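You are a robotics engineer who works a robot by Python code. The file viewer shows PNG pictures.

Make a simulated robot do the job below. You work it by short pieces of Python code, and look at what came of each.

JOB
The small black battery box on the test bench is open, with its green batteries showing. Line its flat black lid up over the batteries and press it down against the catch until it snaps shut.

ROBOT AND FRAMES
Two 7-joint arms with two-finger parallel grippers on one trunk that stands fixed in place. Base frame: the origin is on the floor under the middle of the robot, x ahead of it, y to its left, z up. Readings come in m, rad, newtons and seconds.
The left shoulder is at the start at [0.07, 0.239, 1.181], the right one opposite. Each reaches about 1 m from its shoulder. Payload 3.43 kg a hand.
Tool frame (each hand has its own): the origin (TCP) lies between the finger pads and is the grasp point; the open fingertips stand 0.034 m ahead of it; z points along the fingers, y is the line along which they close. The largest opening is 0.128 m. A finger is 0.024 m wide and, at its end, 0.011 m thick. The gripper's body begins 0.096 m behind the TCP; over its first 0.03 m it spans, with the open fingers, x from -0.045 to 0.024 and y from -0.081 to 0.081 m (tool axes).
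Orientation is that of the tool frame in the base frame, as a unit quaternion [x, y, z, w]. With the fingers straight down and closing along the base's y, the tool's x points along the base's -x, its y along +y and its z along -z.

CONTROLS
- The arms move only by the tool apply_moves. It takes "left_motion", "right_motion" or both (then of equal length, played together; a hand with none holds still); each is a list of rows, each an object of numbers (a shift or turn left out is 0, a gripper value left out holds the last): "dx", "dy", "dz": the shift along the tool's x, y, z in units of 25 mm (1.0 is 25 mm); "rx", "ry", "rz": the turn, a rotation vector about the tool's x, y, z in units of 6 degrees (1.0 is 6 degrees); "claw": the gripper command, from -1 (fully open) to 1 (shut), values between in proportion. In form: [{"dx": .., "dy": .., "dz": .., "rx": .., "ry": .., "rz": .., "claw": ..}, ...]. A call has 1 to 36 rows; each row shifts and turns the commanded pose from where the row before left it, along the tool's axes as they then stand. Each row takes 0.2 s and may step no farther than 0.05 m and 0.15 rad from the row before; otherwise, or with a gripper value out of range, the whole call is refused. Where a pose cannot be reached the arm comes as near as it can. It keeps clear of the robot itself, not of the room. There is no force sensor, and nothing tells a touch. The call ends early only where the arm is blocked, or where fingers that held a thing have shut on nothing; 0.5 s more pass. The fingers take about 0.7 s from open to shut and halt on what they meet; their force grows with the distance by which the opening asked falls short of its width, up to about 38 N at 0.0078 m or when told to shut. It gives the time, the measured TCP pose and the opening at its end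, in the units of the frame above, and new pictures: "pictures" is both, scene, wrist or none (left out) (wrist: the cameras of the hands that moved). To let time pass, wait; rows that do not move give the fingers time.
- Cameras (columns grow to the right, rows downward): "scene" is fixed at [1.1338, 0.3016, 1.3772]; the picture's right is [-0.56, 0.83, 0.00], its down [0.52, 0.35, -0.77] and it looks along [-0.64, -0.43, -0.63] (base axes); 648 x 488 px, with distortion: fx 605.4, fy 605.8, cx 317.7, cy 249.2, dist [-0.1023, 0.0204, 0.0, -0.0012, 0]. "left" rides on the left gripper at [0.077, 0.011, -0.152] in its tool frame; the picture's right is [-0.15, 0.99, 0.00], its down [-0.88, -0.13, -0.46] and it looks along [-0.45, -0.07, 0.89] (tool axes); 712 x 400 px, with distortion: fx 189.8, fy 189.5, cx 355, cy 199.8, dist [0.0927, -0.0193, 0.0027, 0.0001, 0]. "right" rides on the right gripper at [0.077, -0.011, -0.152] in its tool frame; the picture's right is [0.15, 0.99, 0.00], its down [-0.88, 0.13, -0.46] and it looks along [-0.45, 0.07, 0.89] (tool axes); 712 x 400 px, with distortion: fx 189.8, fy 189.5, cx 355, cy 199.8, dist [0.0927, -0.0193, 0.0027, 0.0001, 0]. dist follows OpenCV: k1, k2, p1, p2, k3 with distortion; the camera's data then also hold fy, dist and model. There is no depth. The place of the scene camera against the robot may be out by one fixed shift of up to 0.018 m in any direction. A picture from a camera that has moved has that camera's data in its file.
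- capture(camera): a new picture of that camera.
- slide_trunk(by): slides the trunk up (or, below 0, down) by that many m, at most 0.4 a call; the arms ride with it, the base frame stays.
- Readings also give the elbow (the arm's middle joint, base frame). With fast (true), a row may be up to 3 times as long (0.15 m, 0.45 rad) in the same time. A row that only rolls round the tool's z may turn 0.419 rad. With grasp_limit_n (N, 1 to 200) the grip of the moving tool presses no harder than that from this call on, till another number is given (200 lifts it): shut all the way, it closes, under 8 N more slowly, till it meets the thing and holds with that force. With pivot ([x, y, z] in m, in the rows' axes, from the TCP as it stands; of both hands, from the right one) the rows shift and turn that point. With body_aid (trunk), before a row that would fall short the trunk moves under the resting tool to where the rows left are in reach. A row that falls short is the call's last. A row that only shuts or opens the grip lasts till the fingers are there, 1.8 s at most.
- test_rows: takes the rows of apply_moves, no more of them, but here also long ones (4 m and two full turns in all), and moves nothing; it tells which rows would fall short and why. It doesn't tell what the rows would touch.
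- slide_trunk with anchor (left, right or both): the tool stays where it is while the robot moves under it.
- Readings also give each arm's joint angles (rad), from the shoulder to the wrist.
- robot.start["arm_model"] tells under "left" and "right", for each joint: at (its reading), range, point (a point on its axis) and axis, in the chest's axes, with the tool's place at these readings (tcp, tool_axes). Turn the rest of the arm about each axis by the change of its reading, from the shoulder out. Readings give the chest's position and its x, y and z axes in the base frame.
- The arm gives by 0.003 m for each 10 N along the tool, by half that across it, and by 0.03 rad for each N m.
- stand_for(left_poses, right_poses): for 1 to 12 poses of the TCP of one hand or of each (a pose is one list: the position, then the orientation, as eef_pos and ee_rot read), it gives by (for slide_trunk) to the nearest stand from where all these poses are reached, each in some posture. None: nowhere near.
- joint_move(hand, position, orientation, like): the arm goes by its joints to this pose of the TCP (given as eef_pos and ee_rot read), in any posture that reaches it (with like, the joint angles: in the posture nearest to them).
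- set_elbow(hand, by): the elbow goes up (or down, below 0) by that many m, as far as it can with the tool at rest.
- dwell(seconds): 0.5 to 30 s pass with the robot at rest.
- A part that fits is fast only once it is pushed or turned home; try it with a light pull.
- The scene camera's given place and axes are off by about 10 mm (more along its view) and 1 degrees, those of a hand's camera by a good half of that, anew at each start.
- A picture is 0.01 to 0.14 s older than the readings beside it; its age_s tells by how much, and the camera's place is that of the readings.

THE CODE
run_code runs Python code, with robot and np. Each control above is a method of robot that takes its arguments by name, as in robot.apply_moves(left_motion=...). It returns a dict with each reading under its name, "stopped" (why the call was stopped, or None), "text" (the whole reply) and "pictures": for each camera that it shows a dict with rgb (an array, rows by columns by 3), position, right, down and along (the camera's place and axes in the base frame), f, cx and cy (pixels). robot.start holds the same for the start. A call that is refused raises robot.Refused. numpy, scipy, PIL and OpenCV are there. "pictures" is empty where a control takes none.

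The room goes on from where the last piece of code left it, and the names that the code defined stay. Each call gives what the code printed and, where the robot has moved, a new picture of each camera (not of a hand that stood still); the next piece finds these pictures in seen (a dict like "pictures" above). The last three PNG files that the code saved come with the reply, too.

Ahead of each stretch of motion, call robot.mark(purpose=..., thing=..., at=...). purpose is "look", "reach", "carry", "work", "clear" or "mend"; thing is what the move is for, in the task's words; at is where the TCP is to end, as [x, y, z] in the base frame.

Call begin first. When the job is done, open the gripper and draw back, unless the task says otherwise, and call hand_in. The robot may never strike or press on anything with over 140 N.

Request:
begin()

```text
The code runs in /workdir/runs/start0.
time: 0.0
left_eef_pos: [0.693, 0.2041, 0.9972]
left_ee_rot: [0.001, 1.0, 0.0, -0.001]
left_opening: 0.128
left_joint angles: [1.318, 0.469, -0.956, 1.442, 1.25, -2.016, 0.827]
left_elbow: [0.4562, 0.4085, 1.1004]
right_eef_pos: [0.6735, -0.2651, 1.0784]
right_ee_rot: [0.0, 1.0, -0.001, 0.0]
right_opening: 0.128
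right_joint angles: [1.518, 0.621, -1.087, 1.478, 1.475, -2.014, 0.824]
right_elbow: [0.4367, -0.4676, 1.176]
trunk travel left (down, up): [-0.661, 0.279]
chest position: [0.0054, 0.0013, 1.1804]
chest axes: [[1.0, -0.0002, -0.0049], [0.0002, 1.0, 0.0003], [0.0049, -0.0003, 1.0]]
at 0 s; pictures: scene, right, left
```

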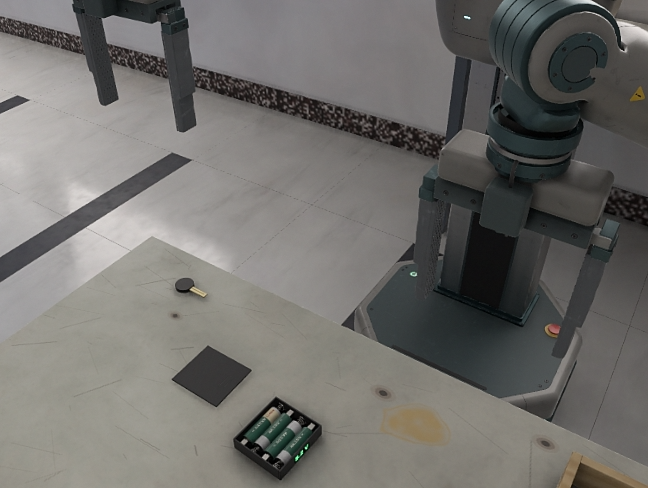

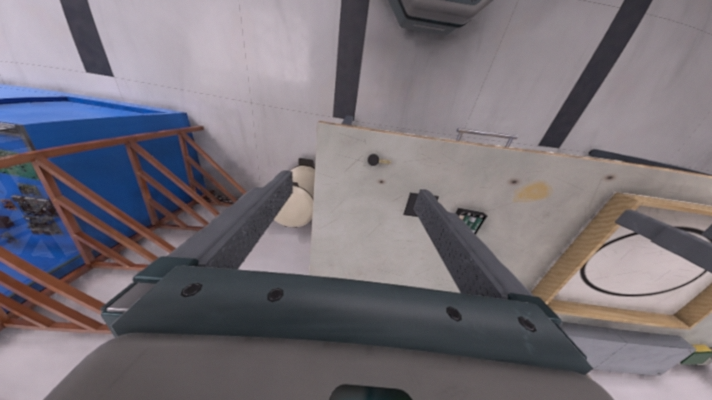

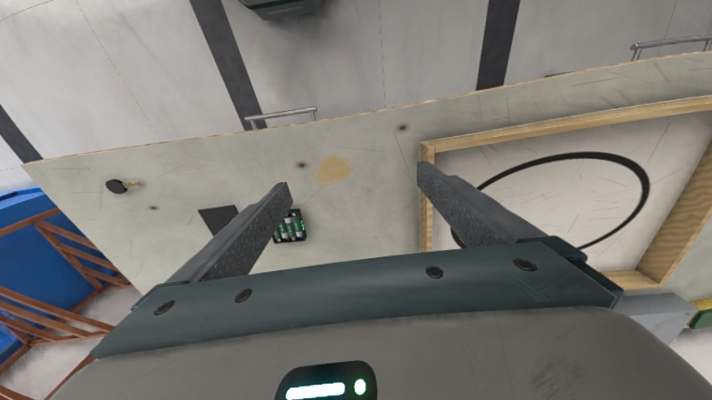

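```python
from PIL import Image
import cv2
S=robot.start
print(S.keys())
P=S['pictures']
for k,p in P.items():
    print(k,{a:(b if a!='rgb' else b.shape) for a,b in p.items()})
def crop(p,box,s,name):
    im=Image.fromarray(p['rgb']).crop(box)
    im=im.resize((im.width*s,im.height*s),Image.BICUBIC); im.save(name)
crop(P['scene'],(160,330,340,488),6,'a.png')
crop(P['left'],(180,180,330,260),7,'b.png')
crop(P['right'],(380,170,510,250),8,'c.png')
print(S['arm_model'])
```

```text
dict_keys(['stopped', 'text', 'time', 'left_eef_pos', 'left_ee_rot', 'left_opening', 'left_joint angles', 'left_elbow', 'right_eef_pos', 'right_ee_rot', 'right_opening', 'right_joint angles', 'right_elbow', 'trunk travel left (down, up)', 'chest position', 'chest axes', 'pictures', 'arm_model'])
scene {'position': array([1.1338, 0.3016, 1.3772]), 'right': array([-0.5594,  0.8289,  0.    ]), 'down': array([ 0.5239,  0.3536, -0.7749]), 'along': array([-0.6423, -0.4335, -0.6321]), 'f': 605.4, 'cx': 317.7, 'cy': 249.2, 'fy': 605.8, 'dist': array([-0.1023,  0.0204,  0.    , -0.0012,  0.    ]), 'model': 'radial', 'age_s': 0.044, 'rgb': (488, 648, 3)}
right {'position': array([ 0.5966, -0.2764,  1.2302]), 'right': array([-1.470e-01,  9.891e-01, -7.000e-04]), 'down': array([0.8813, 0.1313, 0.454 ]), 'along': array([ 0.4491,  0.0661, -0.891 ]), 'f': 189.8, 'cx': 355.0, 'cy': 199.8, 'fy': 189.5, 'dist': array([ 0.0927, -0.0193,  0.0027,  0.0001,  0.    ]), 'model': 'radial', 'age_s': 0.038, 'rgb': (400, 712, 3)}
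left {'position': array([0.6155, 0.2149, 1.1498]), 'right': array([0.145 , 0.9894, 0.    ]), 'down': array([ 0.8812, -0.129 ,  0.4548]), 'along': array([ 0.45  , -0.066 , -0.8906]), 'f': 189.8, 'cx': 355.0, 'cy': 199.8, 'fy': 189.5, 'dist': array([ 0.0927, -0.0193,  0.0027,  0.0001,  0.    ]), 'model': 'radial', 'age_s': 0.05, 'rgb': (400, 712, 3)}
{'left': {'at': [1.31703, 0.47019, -0.95609, 1.44094, 1.24931, -2.01568, 0.82641], 'range': [[-1.15192, 2.96706], [-0.40143, 2.56563], [-2.56563, 2.56563], [0.03491, 2.51327], [-2.86234, 2.86234], [-2.00713, 2.00713], [-3.00197, 3.00197]], 'point': [[0.0642, 0.1636, 0.0006], [0.0642, 0.2398, 0.0006], [0.1752, 0.298, -0.0276], [0.4506, 0.4101, -0.0782], [0.542, 0.3564, -0.0404], [0.6813, 0.2045, 0.0593], [0.6818, 0.2045, 0.0043]], 'axis': [[0.0, -1.0, 0.0003], [0.2463, 0.0003, 0.9692], [-0.864, -0.453, 0.2197], [0.052, -0.5143, -0.856], [-0.6085, 0.6634, -0.4355], [-0.7349, -0.6781, -0.0062], [-0.0085, 0.0, 1.0]], 'slides': [False, False, False, False, False, False, False], 'tcp': [0.6833, 0.2045, -0.1767], 'tool_axes': [[-1.0, -0.0009, -0.0085], [-0.0009, 1.0, 0.0], [0.0085, 0.0, -1.0]]}, 'right': {'at': [1.51756, 0.62169, -1.08751, 1.47829, 1.47445, -2.01376, 0.8231], 'range': [[-1.15192, 2.96706], [-0.40143, 2.56563], [-2.56563, 2.56563], [0.03491, 2.51327], [-2.86234, 2.86234], [-2.00713, 2.00713], [-3.00197, 3.00197]], 'point': [[0.0642, -0.163, 0.0007], [0.0642, -0.2391, 0.0008], [0.1685, -0.314, -0.0043], [0.4295, -0.4651, -0.0017], [0.52, -0.4148, 0.0424], [0.6597, -0.2631, 0.1417], [0.6602, -0.2631, 0.0867]], 'axis': [[0.0, -1.0, 0.0003], [-0.0483, -0.0003, -0.9988], [0.8119, -0.5824, -0.0391], [-0.2276, -0.3775, 0.8976], [0.6103, 0.663, 0.4335], [0.7333, -0.6798, 0.0073], [0.0091, -0.0009, -1.0]], 'slides': [False, False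, False, False, False, False, False], 'tcp': [0.6619, -0.2633, -0.0943], 'tool_axes': [[-1.0, -0.0001, -0.0091], [-0.0001, 1.0, -0.0009], [0.0091, -0.0009, -1.0]]}}
at 0 s; pictures: a.png, b.png, c.png
```

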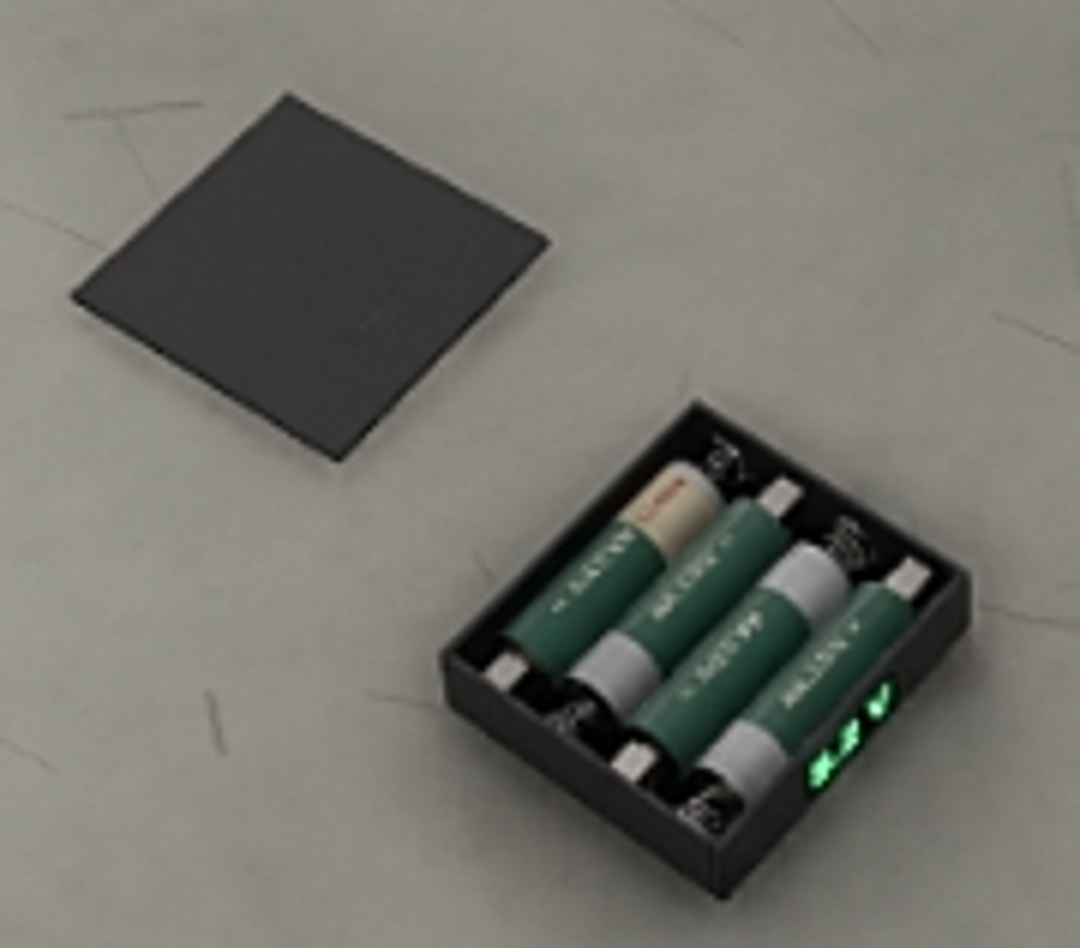

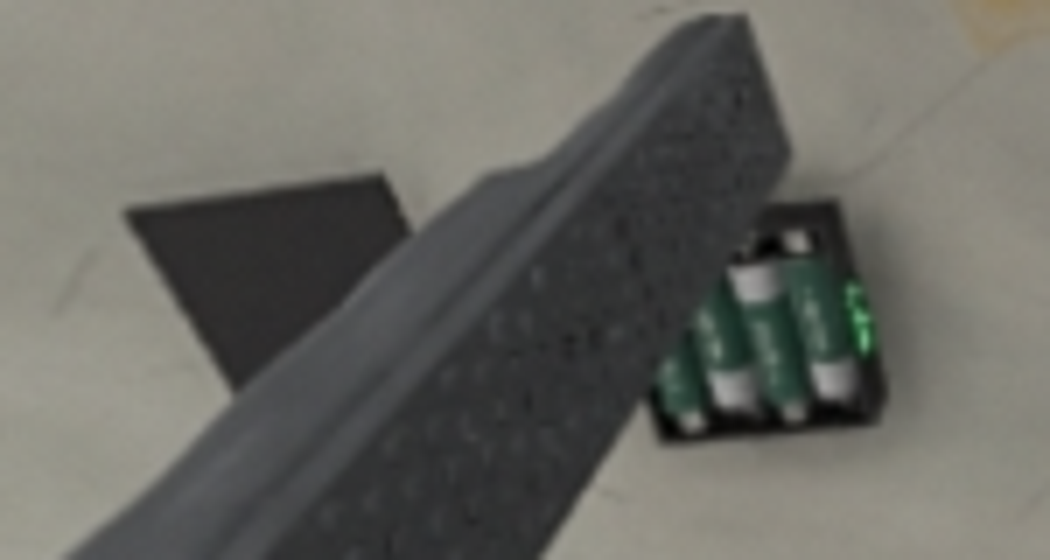

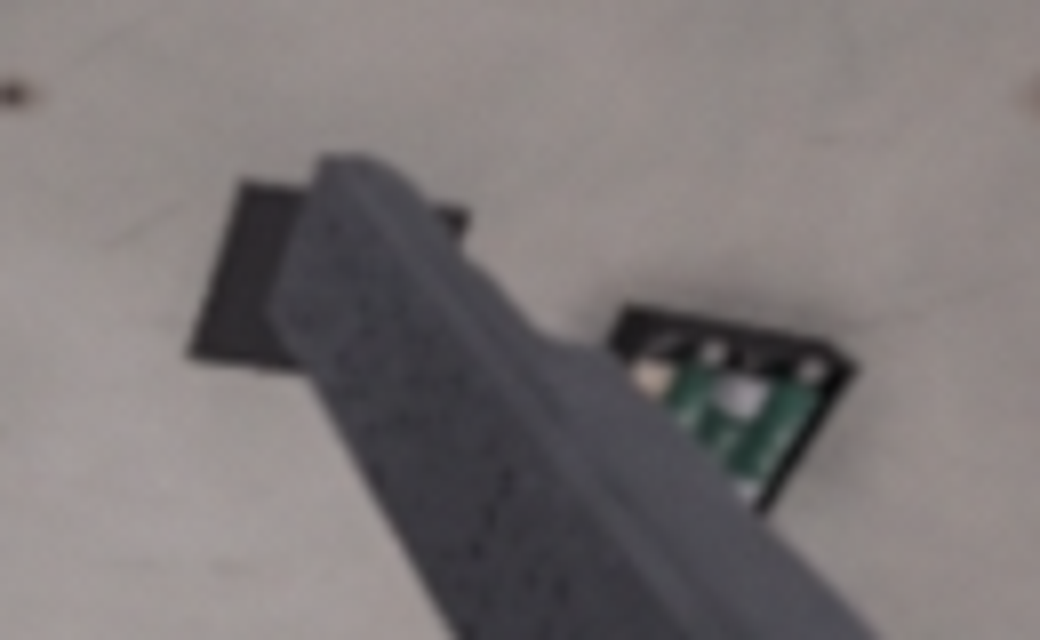

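```python
def KD(p): return np.array([[p['f'],0,p['cx']],[0,p['fy'],p['cy']],[0,0,1.]]),np.array(p['dist'],float)
def Rm(p): return np.stack([p['right'],p['down'],p['along']],1)
def ray(p,uv):
    K,D=KD(p)
    x=cv2.undistortPointsIter(np.array([[uv]],float),K,D,None,None,(cv2.TERM_CRITERIA_COUNT|cv2.TERM_CRITERIA_EPS,100,1e-10))[0,0]
    d=Rm(p)@np.array([x[0],x[1],1]); return np.array(p['position']),d/np.linalg.norm(d)
def proj(p,X):
    K,D=KD(p); X=np.atleast_2d(X)
    c=(X-p['position'])@Rm(p)
    return cv2.projectPoints(c.astype(float),np.zeros(3),np.zeros(3),K,D)[0][:,0]
def onz(p,uv,z):
    o,d=ray(p,uv); return o+d*(z-o[2])/d[2]
def tri(obs):
    A=np.zeros((3,3));b=np.zeros(3);L=[]
    for p,uv in obs:
        o,d=ray(p,uv);M=np.eye(3)-np.outer(d,d);A+=M;b+=M@o;L.append((M,o))
    X=np.linalg.solve(A,b); return X,[round(np.linalg.norm(M@(X-o)),4) for M,o in L]
np.set_printoptions(precision=4,suppress=True)
sc,le,ri=P['scene'],P['left'],P['right']
def A(x,y): return (160+(x+.5)/6-.5,330+(y+.5)/6-.5)
def B(x,y): return (180+(x+.5)/7-.5,180+(y+.5)/7-.5)
def C(x,y): return (380+(x+.5)/8-.5,170+(y+.5)/8-.5)
print('lid c1',tri([(sc,A(288,92)),(le,B(124,210)),(ri,C(242,180))]))
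print('lid c2',tri([(sc,A(551,241)),(le,B(384,173)),(ri,C(472,208))]))
print('lid c4',tri([(sc,A(70,295)),(ri,C(187,357))]))
print('box c2',tri([(sc,A(970,570)),(le,B(836,199)),(ri,C(860,368))]))
print('box c3',tri([(sc,A(722,845)),(le,B(878,424))]))
print('box c4',tri([(sc,A(441,655)),(le,B(660,445))]))
print('stain',tri([(sc,(383,392)),(le,(301.5,165)),(ri,(514,182))]))
print('stain',tri([(sc,(544,442)),(le,(402,127.5)),(ri,(610,177))]))
print('stain',tri([(sc,(175,315.5)),(le,(153,208)),(ri,(381,181.5))]))
for z in (0.83,0.84,0.85,0.86):
    L=np.array([onz(sc,A(*q),z) for q in [(288,92),(551,241),(339,459),(70,295)]])
    Bx=np.array([onz(sc,A(*q),z+.018) for q in [(697,399),(970,570),(722,845),(441,655)]])
    for Q in (L,Bx):
        print(z,Q.mean(0),[round(np.linalg.norm(Q[i]-Q[(i+1)%4]),4) for i in range(4)],[round(np.degrees(np.arctan2(*(Q[(i+1)%4]-Q[i])[[1,0]])),1) for i in range(4)])
```

```text
lid c1 (array([ 0.7722, -0.1163,  0.7971]), [np.float64(0.0116), np.float64(0.0131), np.float64(0.0036)])
lid c2 (array([ 0.772 , -0.0441,  0.7955]), [np.float64(0.011), np.float64(0.0124), np.float64(0.0041)])
lid c4 (array([ 0.8441, -0.1099,  0.7883]), [np.float64(0.0009), np.float64(0.0009)])
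box c2 (array([0.799 , 0.0804, 0.8071]), [np.float64(0.0076), np.float64(0.0112), np.float64(0.0072)])
box c3 (array([0.8741, 0.071 , 0.8031]), [np.float64(0.0083), np.float64(0.0083)])
box c4 (array([0.8705, 0.0033, 0.8031]), [np.float64(0.0102), np.float64(0.0102)])
stain (array([0.7119, 0.109 , 0.7951]), [np.float64(0.0095), np.float64(0.0117), np.float64(0.0056)])
stain (array([0.6731, 0.2984, 0.792 ]), [np.float64(0.0066), np.float64(0.0096), np.float64(0.0073)])
stain (array([ 0.7559, -0.1915,  0.7962]), [np.float64(0.013), np.float64(0.0142), np.float64(0.0027)])
0.83 [ 0.8339 -0.0477  0.83  ] [np.float64(0.0676), np.float64(0.0617), np.float64(0.0674), np.float64(0.0623)] [np.float64(90.0), np.float64(-0.0), np.float64(-89.5), np.float64(-179.8)]
0.83 [0.8619 0.069  0.848 ] [np.float64(0.0605), np.float64(0.066), np.float64(0.0603), np.float64(0.0668)] [np.float64(87.5), np.float64(-3.3), np.float64(-91.8), np.float64(176.9)]
0.84 [ 0.8393 -0.0414  0.84  ] [np.float64(0.0664), np.float64(0.0606), np.float64(0.0661), np.float64(0.0612)] [np.float64(90.0), np.float64(-0.0), np.float64(-89.5), np.float64(-179.8)]
0.84 [0.867  0.0734 0.858 ] [np.float64(0.0594), np.float64(0.0648), np.float64(0.0591), np.float64(0.0656)] [np.float64(87.5), np.float64(-3.3), np.float64(-91.8), np.float64(176.9)]
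0.85 [ 0.8448 -0.035   0.85  ] [np.float64(0.0651), np.float64(0.0595), np.float64(0.0649), np.float64(0.0601)] [np.float64(90.0), np.float64(-0.0), np.float64(-89.5), np.float64(-179.8)]
0.85 [0.8722 0.0778 0.868 ] [np.float64(0.0582), np.float64(0.0635), np.float64(0.058), np.float64(0.0643)] [np.float64(87.5), np.float64(-3.3), np.float64(-91.8), np.float64(176.9)]
0.86 [ 0.8503 -0.0286  0.86  ] [np.float64(0.0639), np.float64(0.0583), np.float64(0.0637), np.float64(0.0589)] [np.float64(90.0), np.float64(-0.0), np.float64(-89.5), np.float64(-179.8)]
0.86 [0.8773 0.0822 0.878 ] [np.float64(0.0571), np.float64(0.0623), np.float64(0.0568), np.float64(0.063)] [np.float64(87.5), np.float64(-3.3), np.float64(-91.8), np.float64(176.9)]
at 0 s; pictures: none, as the robot has not moved
```

```python
def avg(cam,n=8):
    ps=[robot.capture(camera=cam)['pictures'][cam] for _ in range(n)]
    p=dict(ps[-1]); p['f32']=np.mean([q['rgb'].astype(np.float32) for q in ps],0); p['rgb']=np.clip(p['f32']+.5,0,255).astype(np.uint8); return p
sc0=avg('scene',6); ri0=avg('right',4); le0=avg('left',4)
def crop(p,box,s,name,g=1.0):
    a=p.get('f32',p['rgb']).astype(np.float32)[box[1]:box[3],box[0]:box[2]]
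    a=cv2.resize(a,None,fx=s,fy=s,interpolation=cv2.INTER_CUBIC)
    a=255*(np.clip(a,0,255)/255)**g
    Image.fromarray(a.astype(np.uint8)).save(name)
crop(sc0,(60,0,220,145),7,'a.png',0.7)
crop(sc0,(400,160,630,370),5,'b.png',0.6)
crop(sc0,(165,338,260,416),12,'c.png',0.7)
print(robot.capture(camera='scene')['text'])
```

```text
taken
at 0 s; pictures: a.png, b.png, c.png
```

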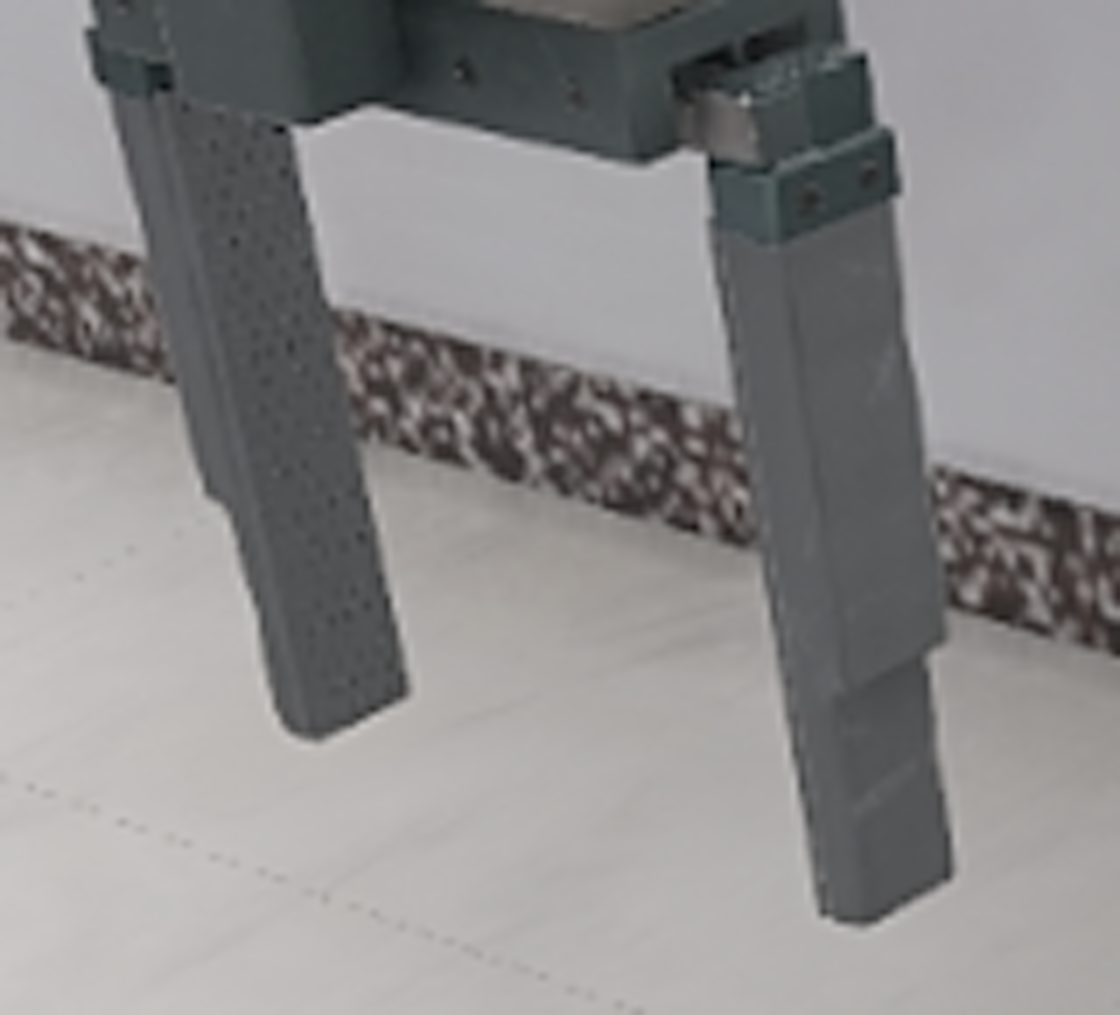

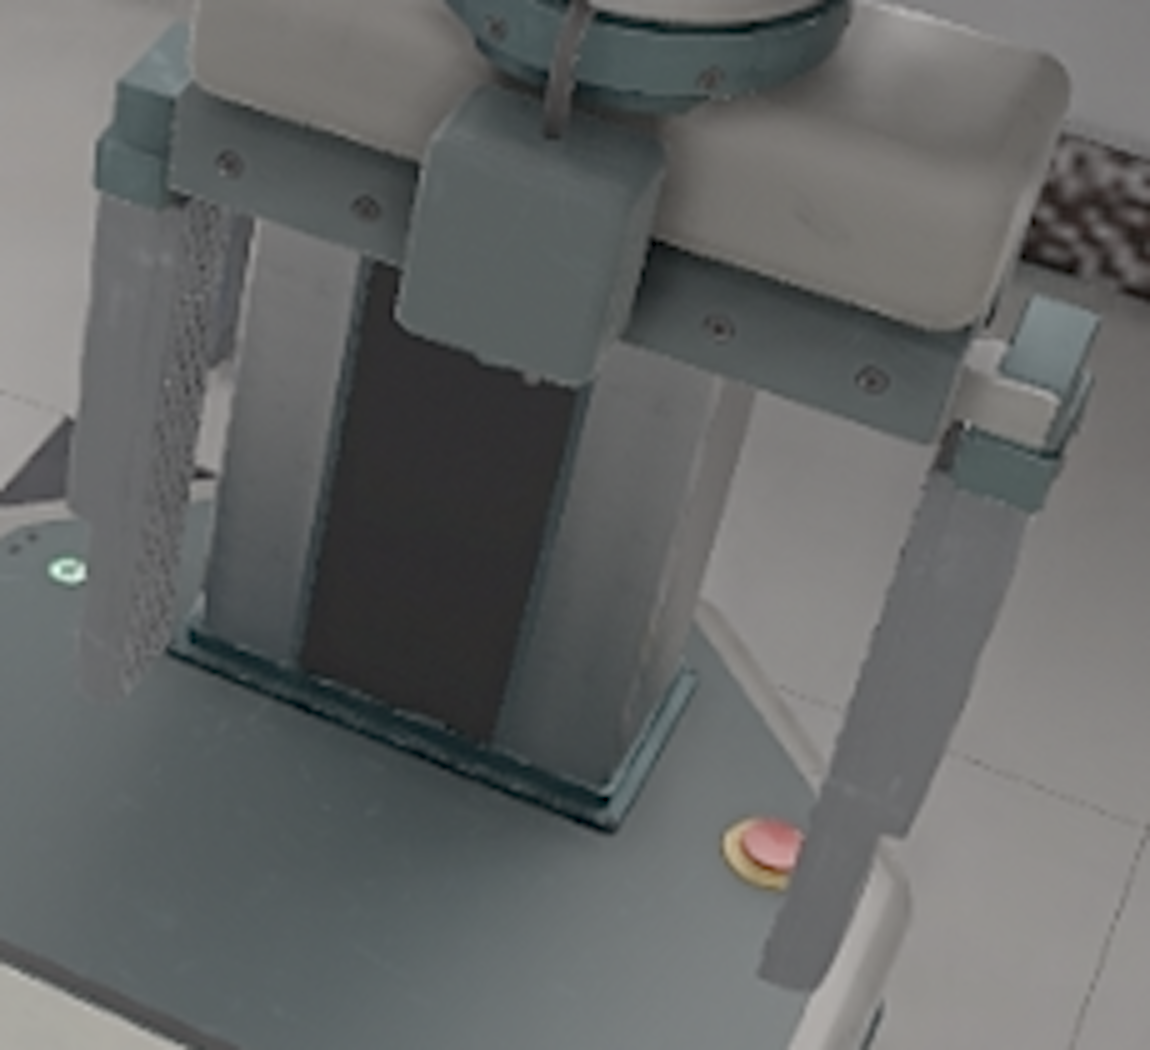

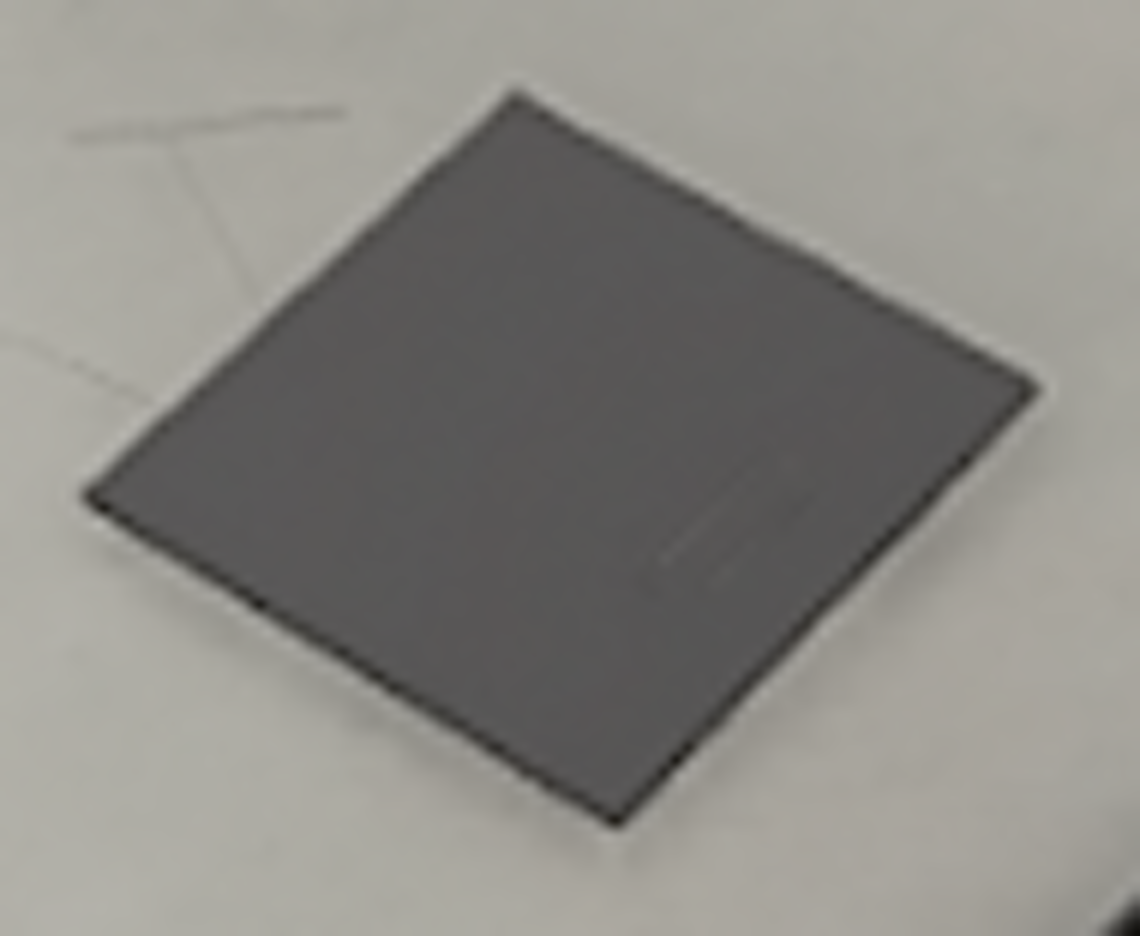

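```python
from scipy.spatial.transform import Rotation as Rot
crop(ri0,(255,140,455,240),6,'a.png',0.7)
crop(le0,(255,130,455,230),6,'b.png',0.7)
def toolT(r,h): return np.array(r[h+'_eef_pos']),Rot.from_quat(r[h+'_ee_rot']).as_matrix()
tips=np.array([[sx*.012,sy*y,.034] for sy in(-1,1) for y in (.064,.075) for sx in (-1,1)])
for h,p in (('right',ri0),('left',le0)):
    t,R=toolT(S,h)
    W=t+tips@R.T
    print(h); print(np.c_[tips,proj(p,W),proj(sc0,W)])
print(S['right_eef_pos'],S['right_ee_rot'])
crop(sc0,(225,390,330,485),11,'c.png',0.55)
```

```text
right
[[ -0.012   -0.064    0.034  293.1904 187.655  107.9579  94.9252]
 [  0.012   -0.064    0.034  293.1314 165.7482 122.0241  88.289 ]
 [ -0.012   -0.075    0.034  282.3512 186.2196 102.4274  93.0028]
 [  0.012   -0.075    0.034  281.6473 164.0601 116.4937  86.4418]
 [ -0.012    0.064    0.034  410.8548 203.3038 178.6965 119.6499]
 [  0.012    0.064    0.034  417.3652 183.2511 192.5783 112.0136]
 [ -0.012    0.075    0.034  420.6978 204.6183 185.3708 121.996 ]
 [  0.012    0.075    0.034  427.764  184.6519 199.2179 114.2614]]
left
[[ -0.012   -0.064    0.034  299.723  202.9786 423.025  287.9139]
 [  0.012   -0.064    0.034  293.3442 183.0029 433.4116 274.7421]
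 [ -0.012   -0.075    0.034  289.9071 204.2572 413.2995 283.7885]
 [  0.012   -0.075    0.034  282.9722 184.3636 423.8592 270.812 ]
 [ -0.012    0.064    0.034  416.9206 187.7775 546.1491 340.1899]
 [  0.012    0.064    0.034  417.104  166.0092 553.9964 324.4835]
 [ -0.012    0.075    0.034  427.6995 186.3854 557.5952 345.0545]
 [  0.012    0.075    0.034  428.5257 164.3721 565.1774 329.1078]]
[0.6735, -0.2651, 1.0784] [0.0, 1.0, -0.001, 0.0]
at 0 s; pictures: a.png, b.png, c.png
```

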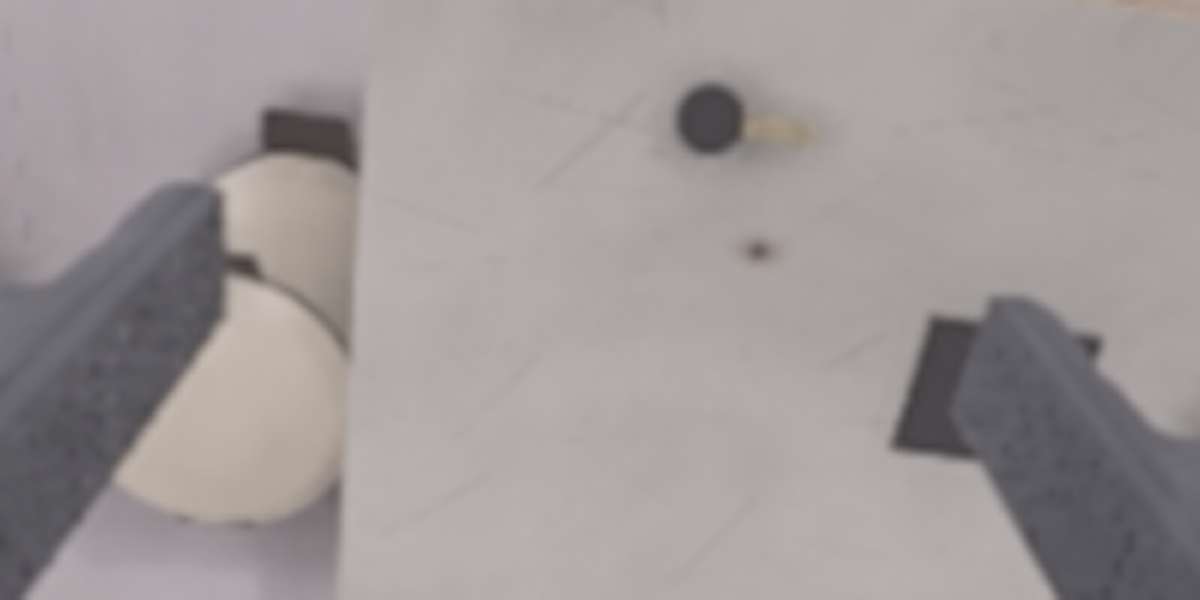

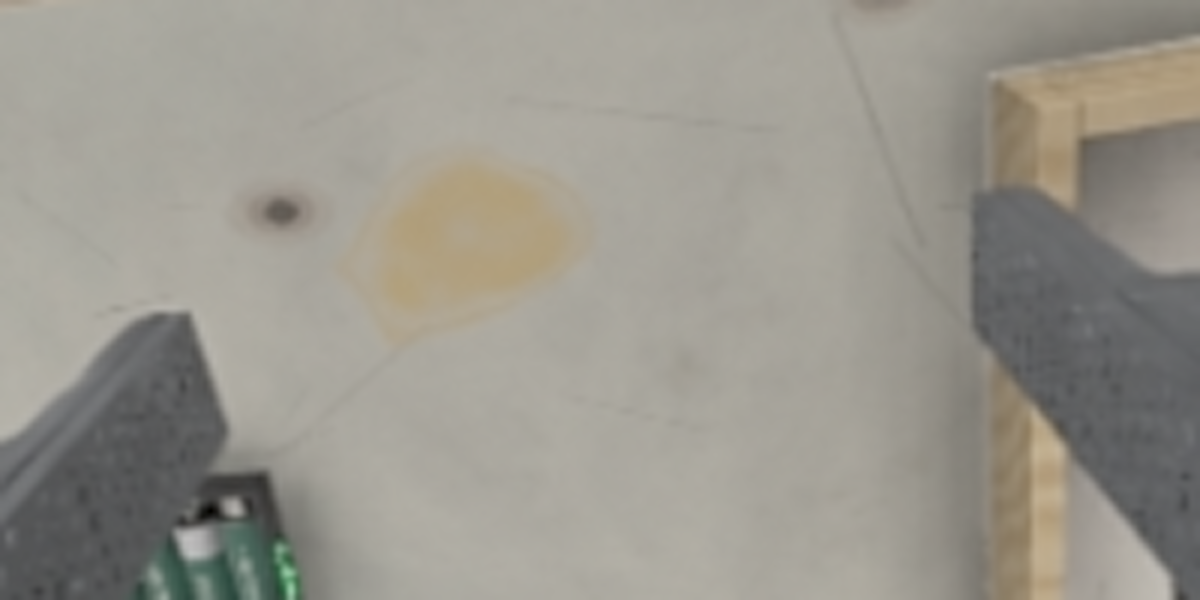

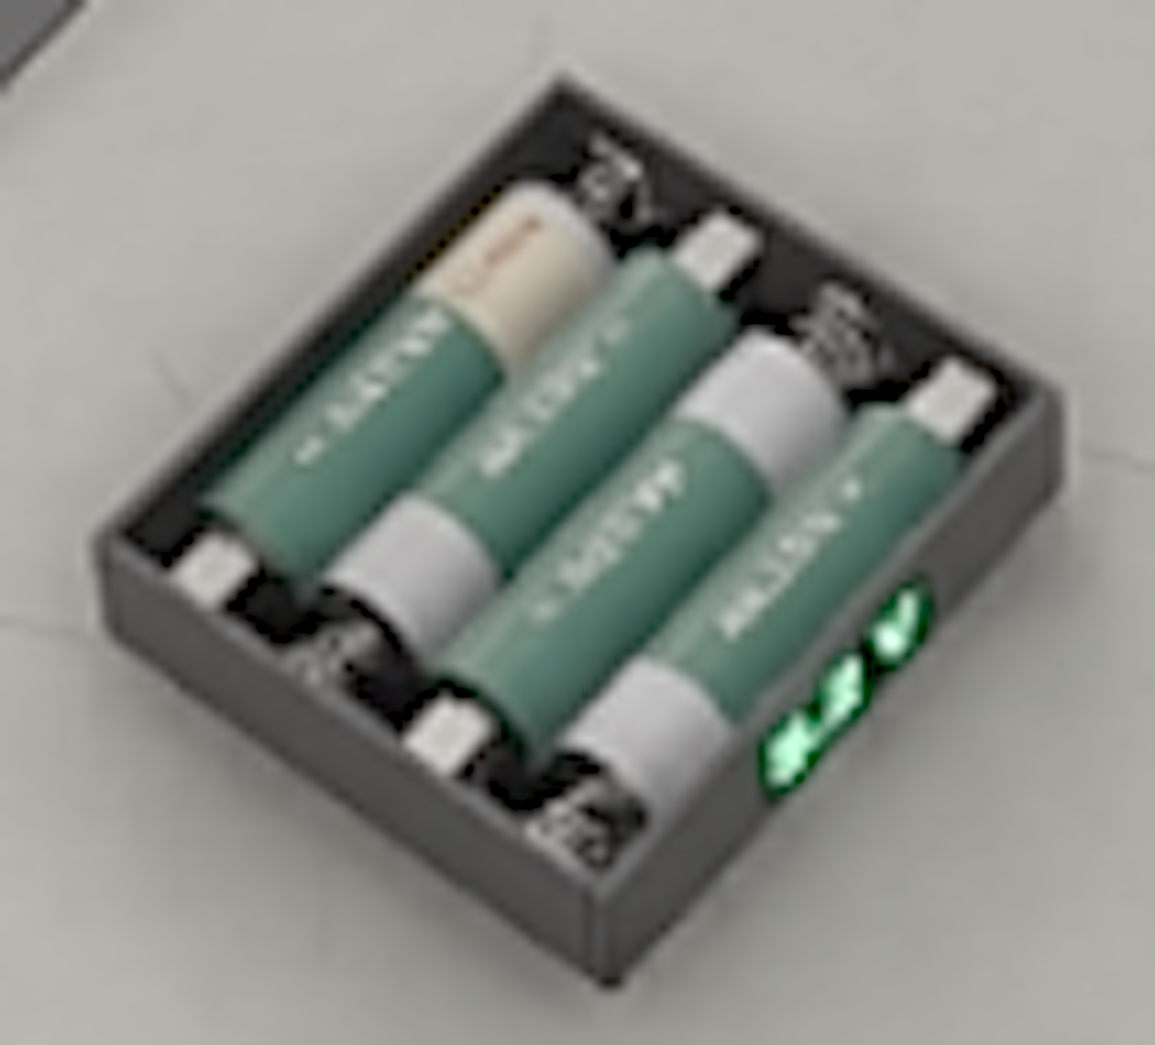

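```python
from scipy.optimize import least_squares
def U(x0,y0,s): return lambda x,y:(x0+(x+.5)/s-.5,y0+(y+.5)/s-.5)
def blob(p,uv,r=4):
    g=p.get('f32',p['rgb']).astype(float).mean(2); u,v=uv
    for _ in range(4):
        iu,iv=int(round(u)),int(round(v)); w=g[iv-r:iv+r+1,iu-r:iu+r+1]
        w=np.clip((w.max()+w.min())/2-w,0,None); yy,xx=np.mgrid[-r:r+1,-r:r+1]
        u,v=iu+(w*xx).sum()/w.sum(),iv+(w*yy).sum()/w.sum()
    return (u,v)
def corr(p,c):
    q=dict(p); R=Rm(p); u,_,vt=np.linalg.svd(R); R=u@vt
    q['position']=np.array(p['position'])+R@c[:3]; R2=R@Rot.from_rotvec(c[3:6]).as_matrix()
    q['right'],q['down'],q['along']=R2.T; return q
OBS=[] # (cam, pic, key, uv, sigma)
def add(cam,p,key,uv,s=.5): OBS.append((cam,p,key,np.array(uv,float),s))
def tipkey(r,h,sx,sy,outer=0):
    t,R=toolT(r,h); return ('tip',t,R,sx,sy,outer,r[h+'_opening'])
u=U(60,0,7)
add('scene',sc0,tipkey(S,'right',-1,-1),u(318,744),.7);add('scene',sc0,tipkey(S,'right',1,-1),u(410,695),.7)
add('scene',sc0,tipkey(S,'right',-1,1),u(819,914),.7);add('scene',sc0,tipkey(S,'right',-1,1,1),u(863,928),1);add('scene',sc0,tipkey(S,'right',1,1,1),u(956,878),1)
u=U(400,160,5)
add('scene',sc0,tipkey(S,'left',-1,-1),u(125,699),1.5);add('scene',sc0,tipkey(S,'left',-1,1),u(756,975),.7);add('scene',sc0,tipkey(S,'left',-1,1,1),u(812,994),1.5)
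u=U(255,140,6)
for (sx,sy),q in {(1,-1):(222,183),(-1,-1):(226,314),(1,1):(989,295),(-1,1):(949,409)}.items(): add('right',ri0,tipkey(S,'right',sx,sy),u(*q),.6)
u=U(255,130,6)
for (sx,sy),q in {(1,-1):(189,311),(-1,-1):(230,434),(1,1):(973,192),(-1,1):(974,330)}.items(): add('left',le0,tipkey(S,'left',sx,sy),u(*q),.6)
for n,(a,b,c) in {'s1':((383,392),(301.5,165),(514,182)),'s2':((544,442),(402,127.5),(610,177)),'s3':((175,315.5),(153,208),(381,181.5))}.items():
    add('scene',sc0,('b',n),blob(sc0,a,6),.3);add('left',le0,('b',n),blob(le0,b),.3);add('right',ri0,('b',n),blob(ri0,c),.3)
u=U(165,338,12)
for i,q in enumerate([(516,87),(1043,381),(617,815),(79,490)]): add('scene',sc0,('lid',i),u(*q))
add('left',le0,('lid',0),B(124,210));add('left',le0,('lid',1),B(384,173))
add('right',ri0,('lid',0),C(242,180));add('right',ri0,('lid',1),C(472,208));add('right',ri0,('lid',3),C(187,357))
u=U(225,390,11)
for i,q in enumerate([(562,68),(1064,388),(600,897),(88,543)]): add('scene',sc0,('box',i),u(*q))
add('scene',sc0,('boxb',1),u(1064,483),.8);add('scene',sc0,('boxb',2),u(608,994),.8);add('scene',sc0,('boxb',3),u(105,634),.8)
add('right',ri0,('box',1),C(860,368));add('left',le0,('box',2),B(876,424),.8);add('left',le0,('box',3),B(660,445))
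add('scene',sc0,('b','corner'),(152.5,236),1);add('left',le0,('b','corner'),(21,163),1.5);add('right',ri0,('b','corner'),(318,122),1.5)
CS=np.array([[-1,-1],[-1,1],[1,1],[1,-1]])/2
def rect(c,yaw,a,b,z):
    R=np.array([[np.cos(yaw),-np.sin(yaw)],[np.sin(yaw),np.cos(yaw)]])
    return np.c_[np.array(c)+(CS*[a,b])@R.T,np.full(4,z)]
def solve(verbose=True):
    names=sorted({o[2][1] for o in OBS if o[2][0]=='b'})
    x0=np.r_[np.zeros(18),.79, .81,-.075,0,.066,.072,.005, .84,.05,-.05,.072,.066,.02, 0,0,0]
    n0=len(x0)
    for n in names:
        o=[o for o in OBS if o[2][0]=='b' and o[2][1]==n][0]; x0=np.r_[x0,onz(o[1],o[3],.79)[:2]]
    ci={'scene':0,'left':6,'right':12}
    def pt(x,k):
        zb=x[18]
        if k[0]=='tip':
            _,t,R,sx,sy,outer,op=k; return t+R@np.array([sx*(.012+x[31]),sy*(op/2+x[32]+outer*.011),.034+x[33]])
        if k[0]=='b': i=n0+2*names.index(k[1]); return np.r_[x[i:i+2],zb]
        if k[0]=='lid': return rect(x[19:21],x[21],x[22],x[23],zb+x[24])[k[1]]
        if k[0]=='box': return rect(x[25:27],x[27],x[28],x[29],zb+x[30])[k[1]]
        if k[0]=='boxb': return rect(x[25:27],x[27],x[28],x[29],zb)[k[1]]
    def res(x):
        r=[(proj(corr(p,x[ci[c]:ci[c]+6]),pt(x,k))[0]-uv)/s for c,p,k,uv,s in OBS]
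        pr=x[:18]/np.r_[.014,.014,.018,[.017]*3,[.005]*3,[.01]*3,[.005]*3,[.01]*3]
        return np.r_[np.concatenate(r),pr,x[31:34]/.0005]
    s=least_squares(res,x0,x_scale=.01,loss='soft_l1',f_scale=2); x=s.x
    sd=np.sqrt(np.diag(np.linalg.inv(s.jac.T@s.jac)))
    if verbose:
        for n,sl in dict(scene=slice(0,6),left=slice(6,12),right=slice(12,18),zb=slice(18,19),lid=slice(19,25),box=slice(25,31),tip=slice(31,34)).items(): print(n,x[sl],'+-',sd[sl])
        r=res(x)[:2*len(OBS)].reshape(-1,2); print('rms',np.sqrt((r**2).mean()))
        for i,(o,e) in enumerate(zip(OBS,r)):
            if np.abs(e).max()>1.8: print(i,o[0],o[2][0],o[2][1] if o[2][0]!='tip' else o[2][3:],e*o[4])
    global CAL,BP
    CAL={c:x[i:i+6] for c,i in ci.items()}; BP={n:pt(x,('b',n)) for n in names}
    return x
X=solve()
```

```text
scene [ 0.0055 -0.0073  0.0109  0.0087 -0.0072  0.0068] +- [0.0032 0.0029 0.0013 0.0044 0.0045 0.002 ]
left [0.0026 0.0028 0.0087 0.0047 0.0047 0.0073] +- [0.0007 0.0013 0.0011 0.0061 0.0027 0.0023]
right [-0.     -0.0052  0.0031 -0.0015 -0.0018 -0.0006] +- [0.0006 0.0011 0.0013 0.0049 0.0022 0.0021]
zb [0.7982] +- [0.0011]
lid [ 0.8    -0.0808 -0.      0.0656  0.072   0.0013] +- [0.001  0.0007 0.0066 0.0006 0.0006 0.0007]
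box [ 0.8291  0.0424 -0.0556  0.0717  0.0654  0.0162] +- [0.0009 0.0007 0.0057 0.0006 0.0005 0.0007]
tip [-0.0003  0.0006 -0.0001] +- [0.0002 0.0003 0.0005]
rms 0.3974674820424927
at 0 s; pictures: none, as the robot has not moved
```

```python
R0=np.diag([-1.,1,-1])
def ori(yaw,tilt): return Rot.from_euler('z',yaw).as_matrix()@Rot.from_euler('y',-np.radians(tilt)).as_matrix()@R0
def tcp_for(corner,R): return np.array(corner)-R@np.array([.012,0,.034])
def pose(t,R): return [float(v) for v in np.r_[t,Rot.from_matrix(R).as_quat()]]
def rows_from(cur,poses,claws=None):
    t,R=cur; out=[]
    for i,(t2,R2) in enumerate(poses):
        d=R.T@(t2-t)/.025; r=Rot.from_matrix(R.T@R2).as_rotvec()/np.radians(6)
        row=dict(zip(('dx','dy','dz','rx','ry','rz'),map(float,np.r_[d,r])))
        if claws is not None and claws[i] is not None: row['claw']=float(claws[i])
        out.append(row); t,R=t2,R2
    return out
def ease(n,a=.25):
    s=(np.arange(n)+.5)/n; v=np.minimum(1,np.minimum(s,1-s)/a); v=np.sin(v*np.pi/2); return np.cumsum(v)/v.sum()
def slerp(R1,R2,s): return R1@Rot.from_rotvec(s*Rot.from_matrix(R1.T@R2).as_rotvec()).as_matrix()
def line(a,b,n): return [(a[0]+(b[0]-a[0])*s,slerp(a[1],b[1],s)) for s in ease(n)]
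def claw(op): return 1-2*op/.128
CUR=toolT(S,'right')
for tilt in (0,12,15,17,20):
    Rp=ori(np.pi/2,tilt);Rb=ori(-.0556,tilt)
    a=(tcp_for([.8,-.083,.87],Rp),Rp);b=(tcp_for([.8,-.083,.798],Rp),Rp);c=(tcp_for([.827,.042,.85],Rb),Rb);d=(tcp_for([.827,.042,.805],Rb),Rb)
    print(tilt,Rb[:,2],robot.stand_for(right_poses=[pose(*q) for q in (a,b,c,d)])['text'])
    print(robot.test_rows(right_motion=rows_from(CUR,[a,b,a,c,d]))['text'])
```

```text
0 [ 0.  0. -1.] by: None
right hand would fall short: row 4, 5 (row 4: the arm is stretched; short by 0.085 m and 1.117 rad; no clear posture reaches the last pose from here; with body_aid the robot looks for a place from which the rows are in reach)
12 [ 0.2076 -0.0116 -0.9781] by: None
right hand would fall short: row 5 (row 5: the arm is stretched; short by 0.034 m and 0.0 rad; the last pose is in reach with the trunk moved by -0.05 m; with body_aid the robot looks for a place from which the rows are in reach)
15 [ 0.2584 -0.0144 -0.9659] by: None
every row is in reach
17 [ 0.2919 -0.0162 -0.9563] by: None
every row is in reach
20 [ 0.3415 -0.019  -0.9397] by: None
every row is in reach
at 0 s; pictures: scene
```

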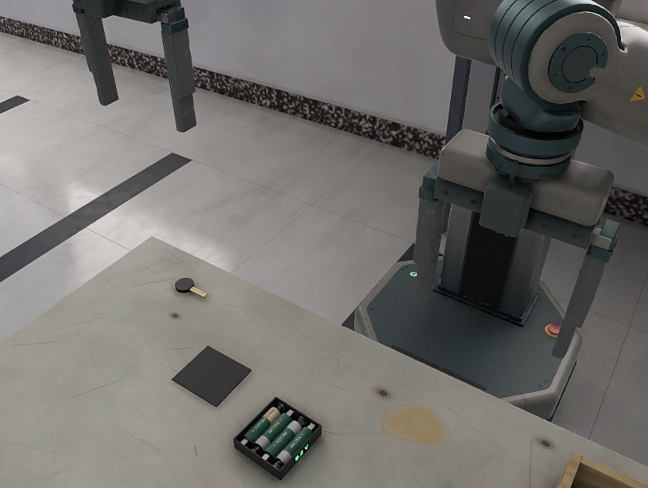

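```python
TILT=18
Rp=ori(np.pi/2,TILT)
goal=(tcp_for([.8,-.084,.7985],Rp),Rp)
w1=(tcp_for([.8,-.092,.85],Rp),Rp)
robot.mark(purpose='reach',thing='flat black lid',at=[float(v) for v in goal[0]])
path=line(CUR,w1,16)
rows=rows_from(CUR,path,[claw(.128-.032*s) for s in ease(16)])
print(robot.test_rows(right_motion=rows)['text'])
r1=robot.apply_moves(right_motion=rows); CUR=w1
def rep(r):
    t,R=toolT(r,'right'); print(r['stopped'],'t',r['time'],'pos',t,'err',t-CUR[0],'rot err',Rot.from_matrix(R@CUR[1].T).as_rotvec(),'open',r['right_opening'],'corner',t+R@[.012,0,.034],r['right_joint angles'])
rep(r1)
sc1=avg('scene',6);ri1=avg('right',6)
crop(ri1,(255,110,455,260),6,'a.png',0.7)
crop(sc1,(130,250,290,420),6,'b.png',0.7)
```

```text
every row is in reach
None t 4.6 pos [ 0.7983 -0.0892  0.8881] err [-0.0017  0.0019  0.0021] rot err [ 0.001   0.0002 -0.0014] open 0.0978 corner [ 0.7983 -0.0901  0.8521] [1.374, 0.236, -1.26, 0.813, 1.518, -1.461, -1.038]
at 5 s; pictures: scene, right, a.png, b.png
```

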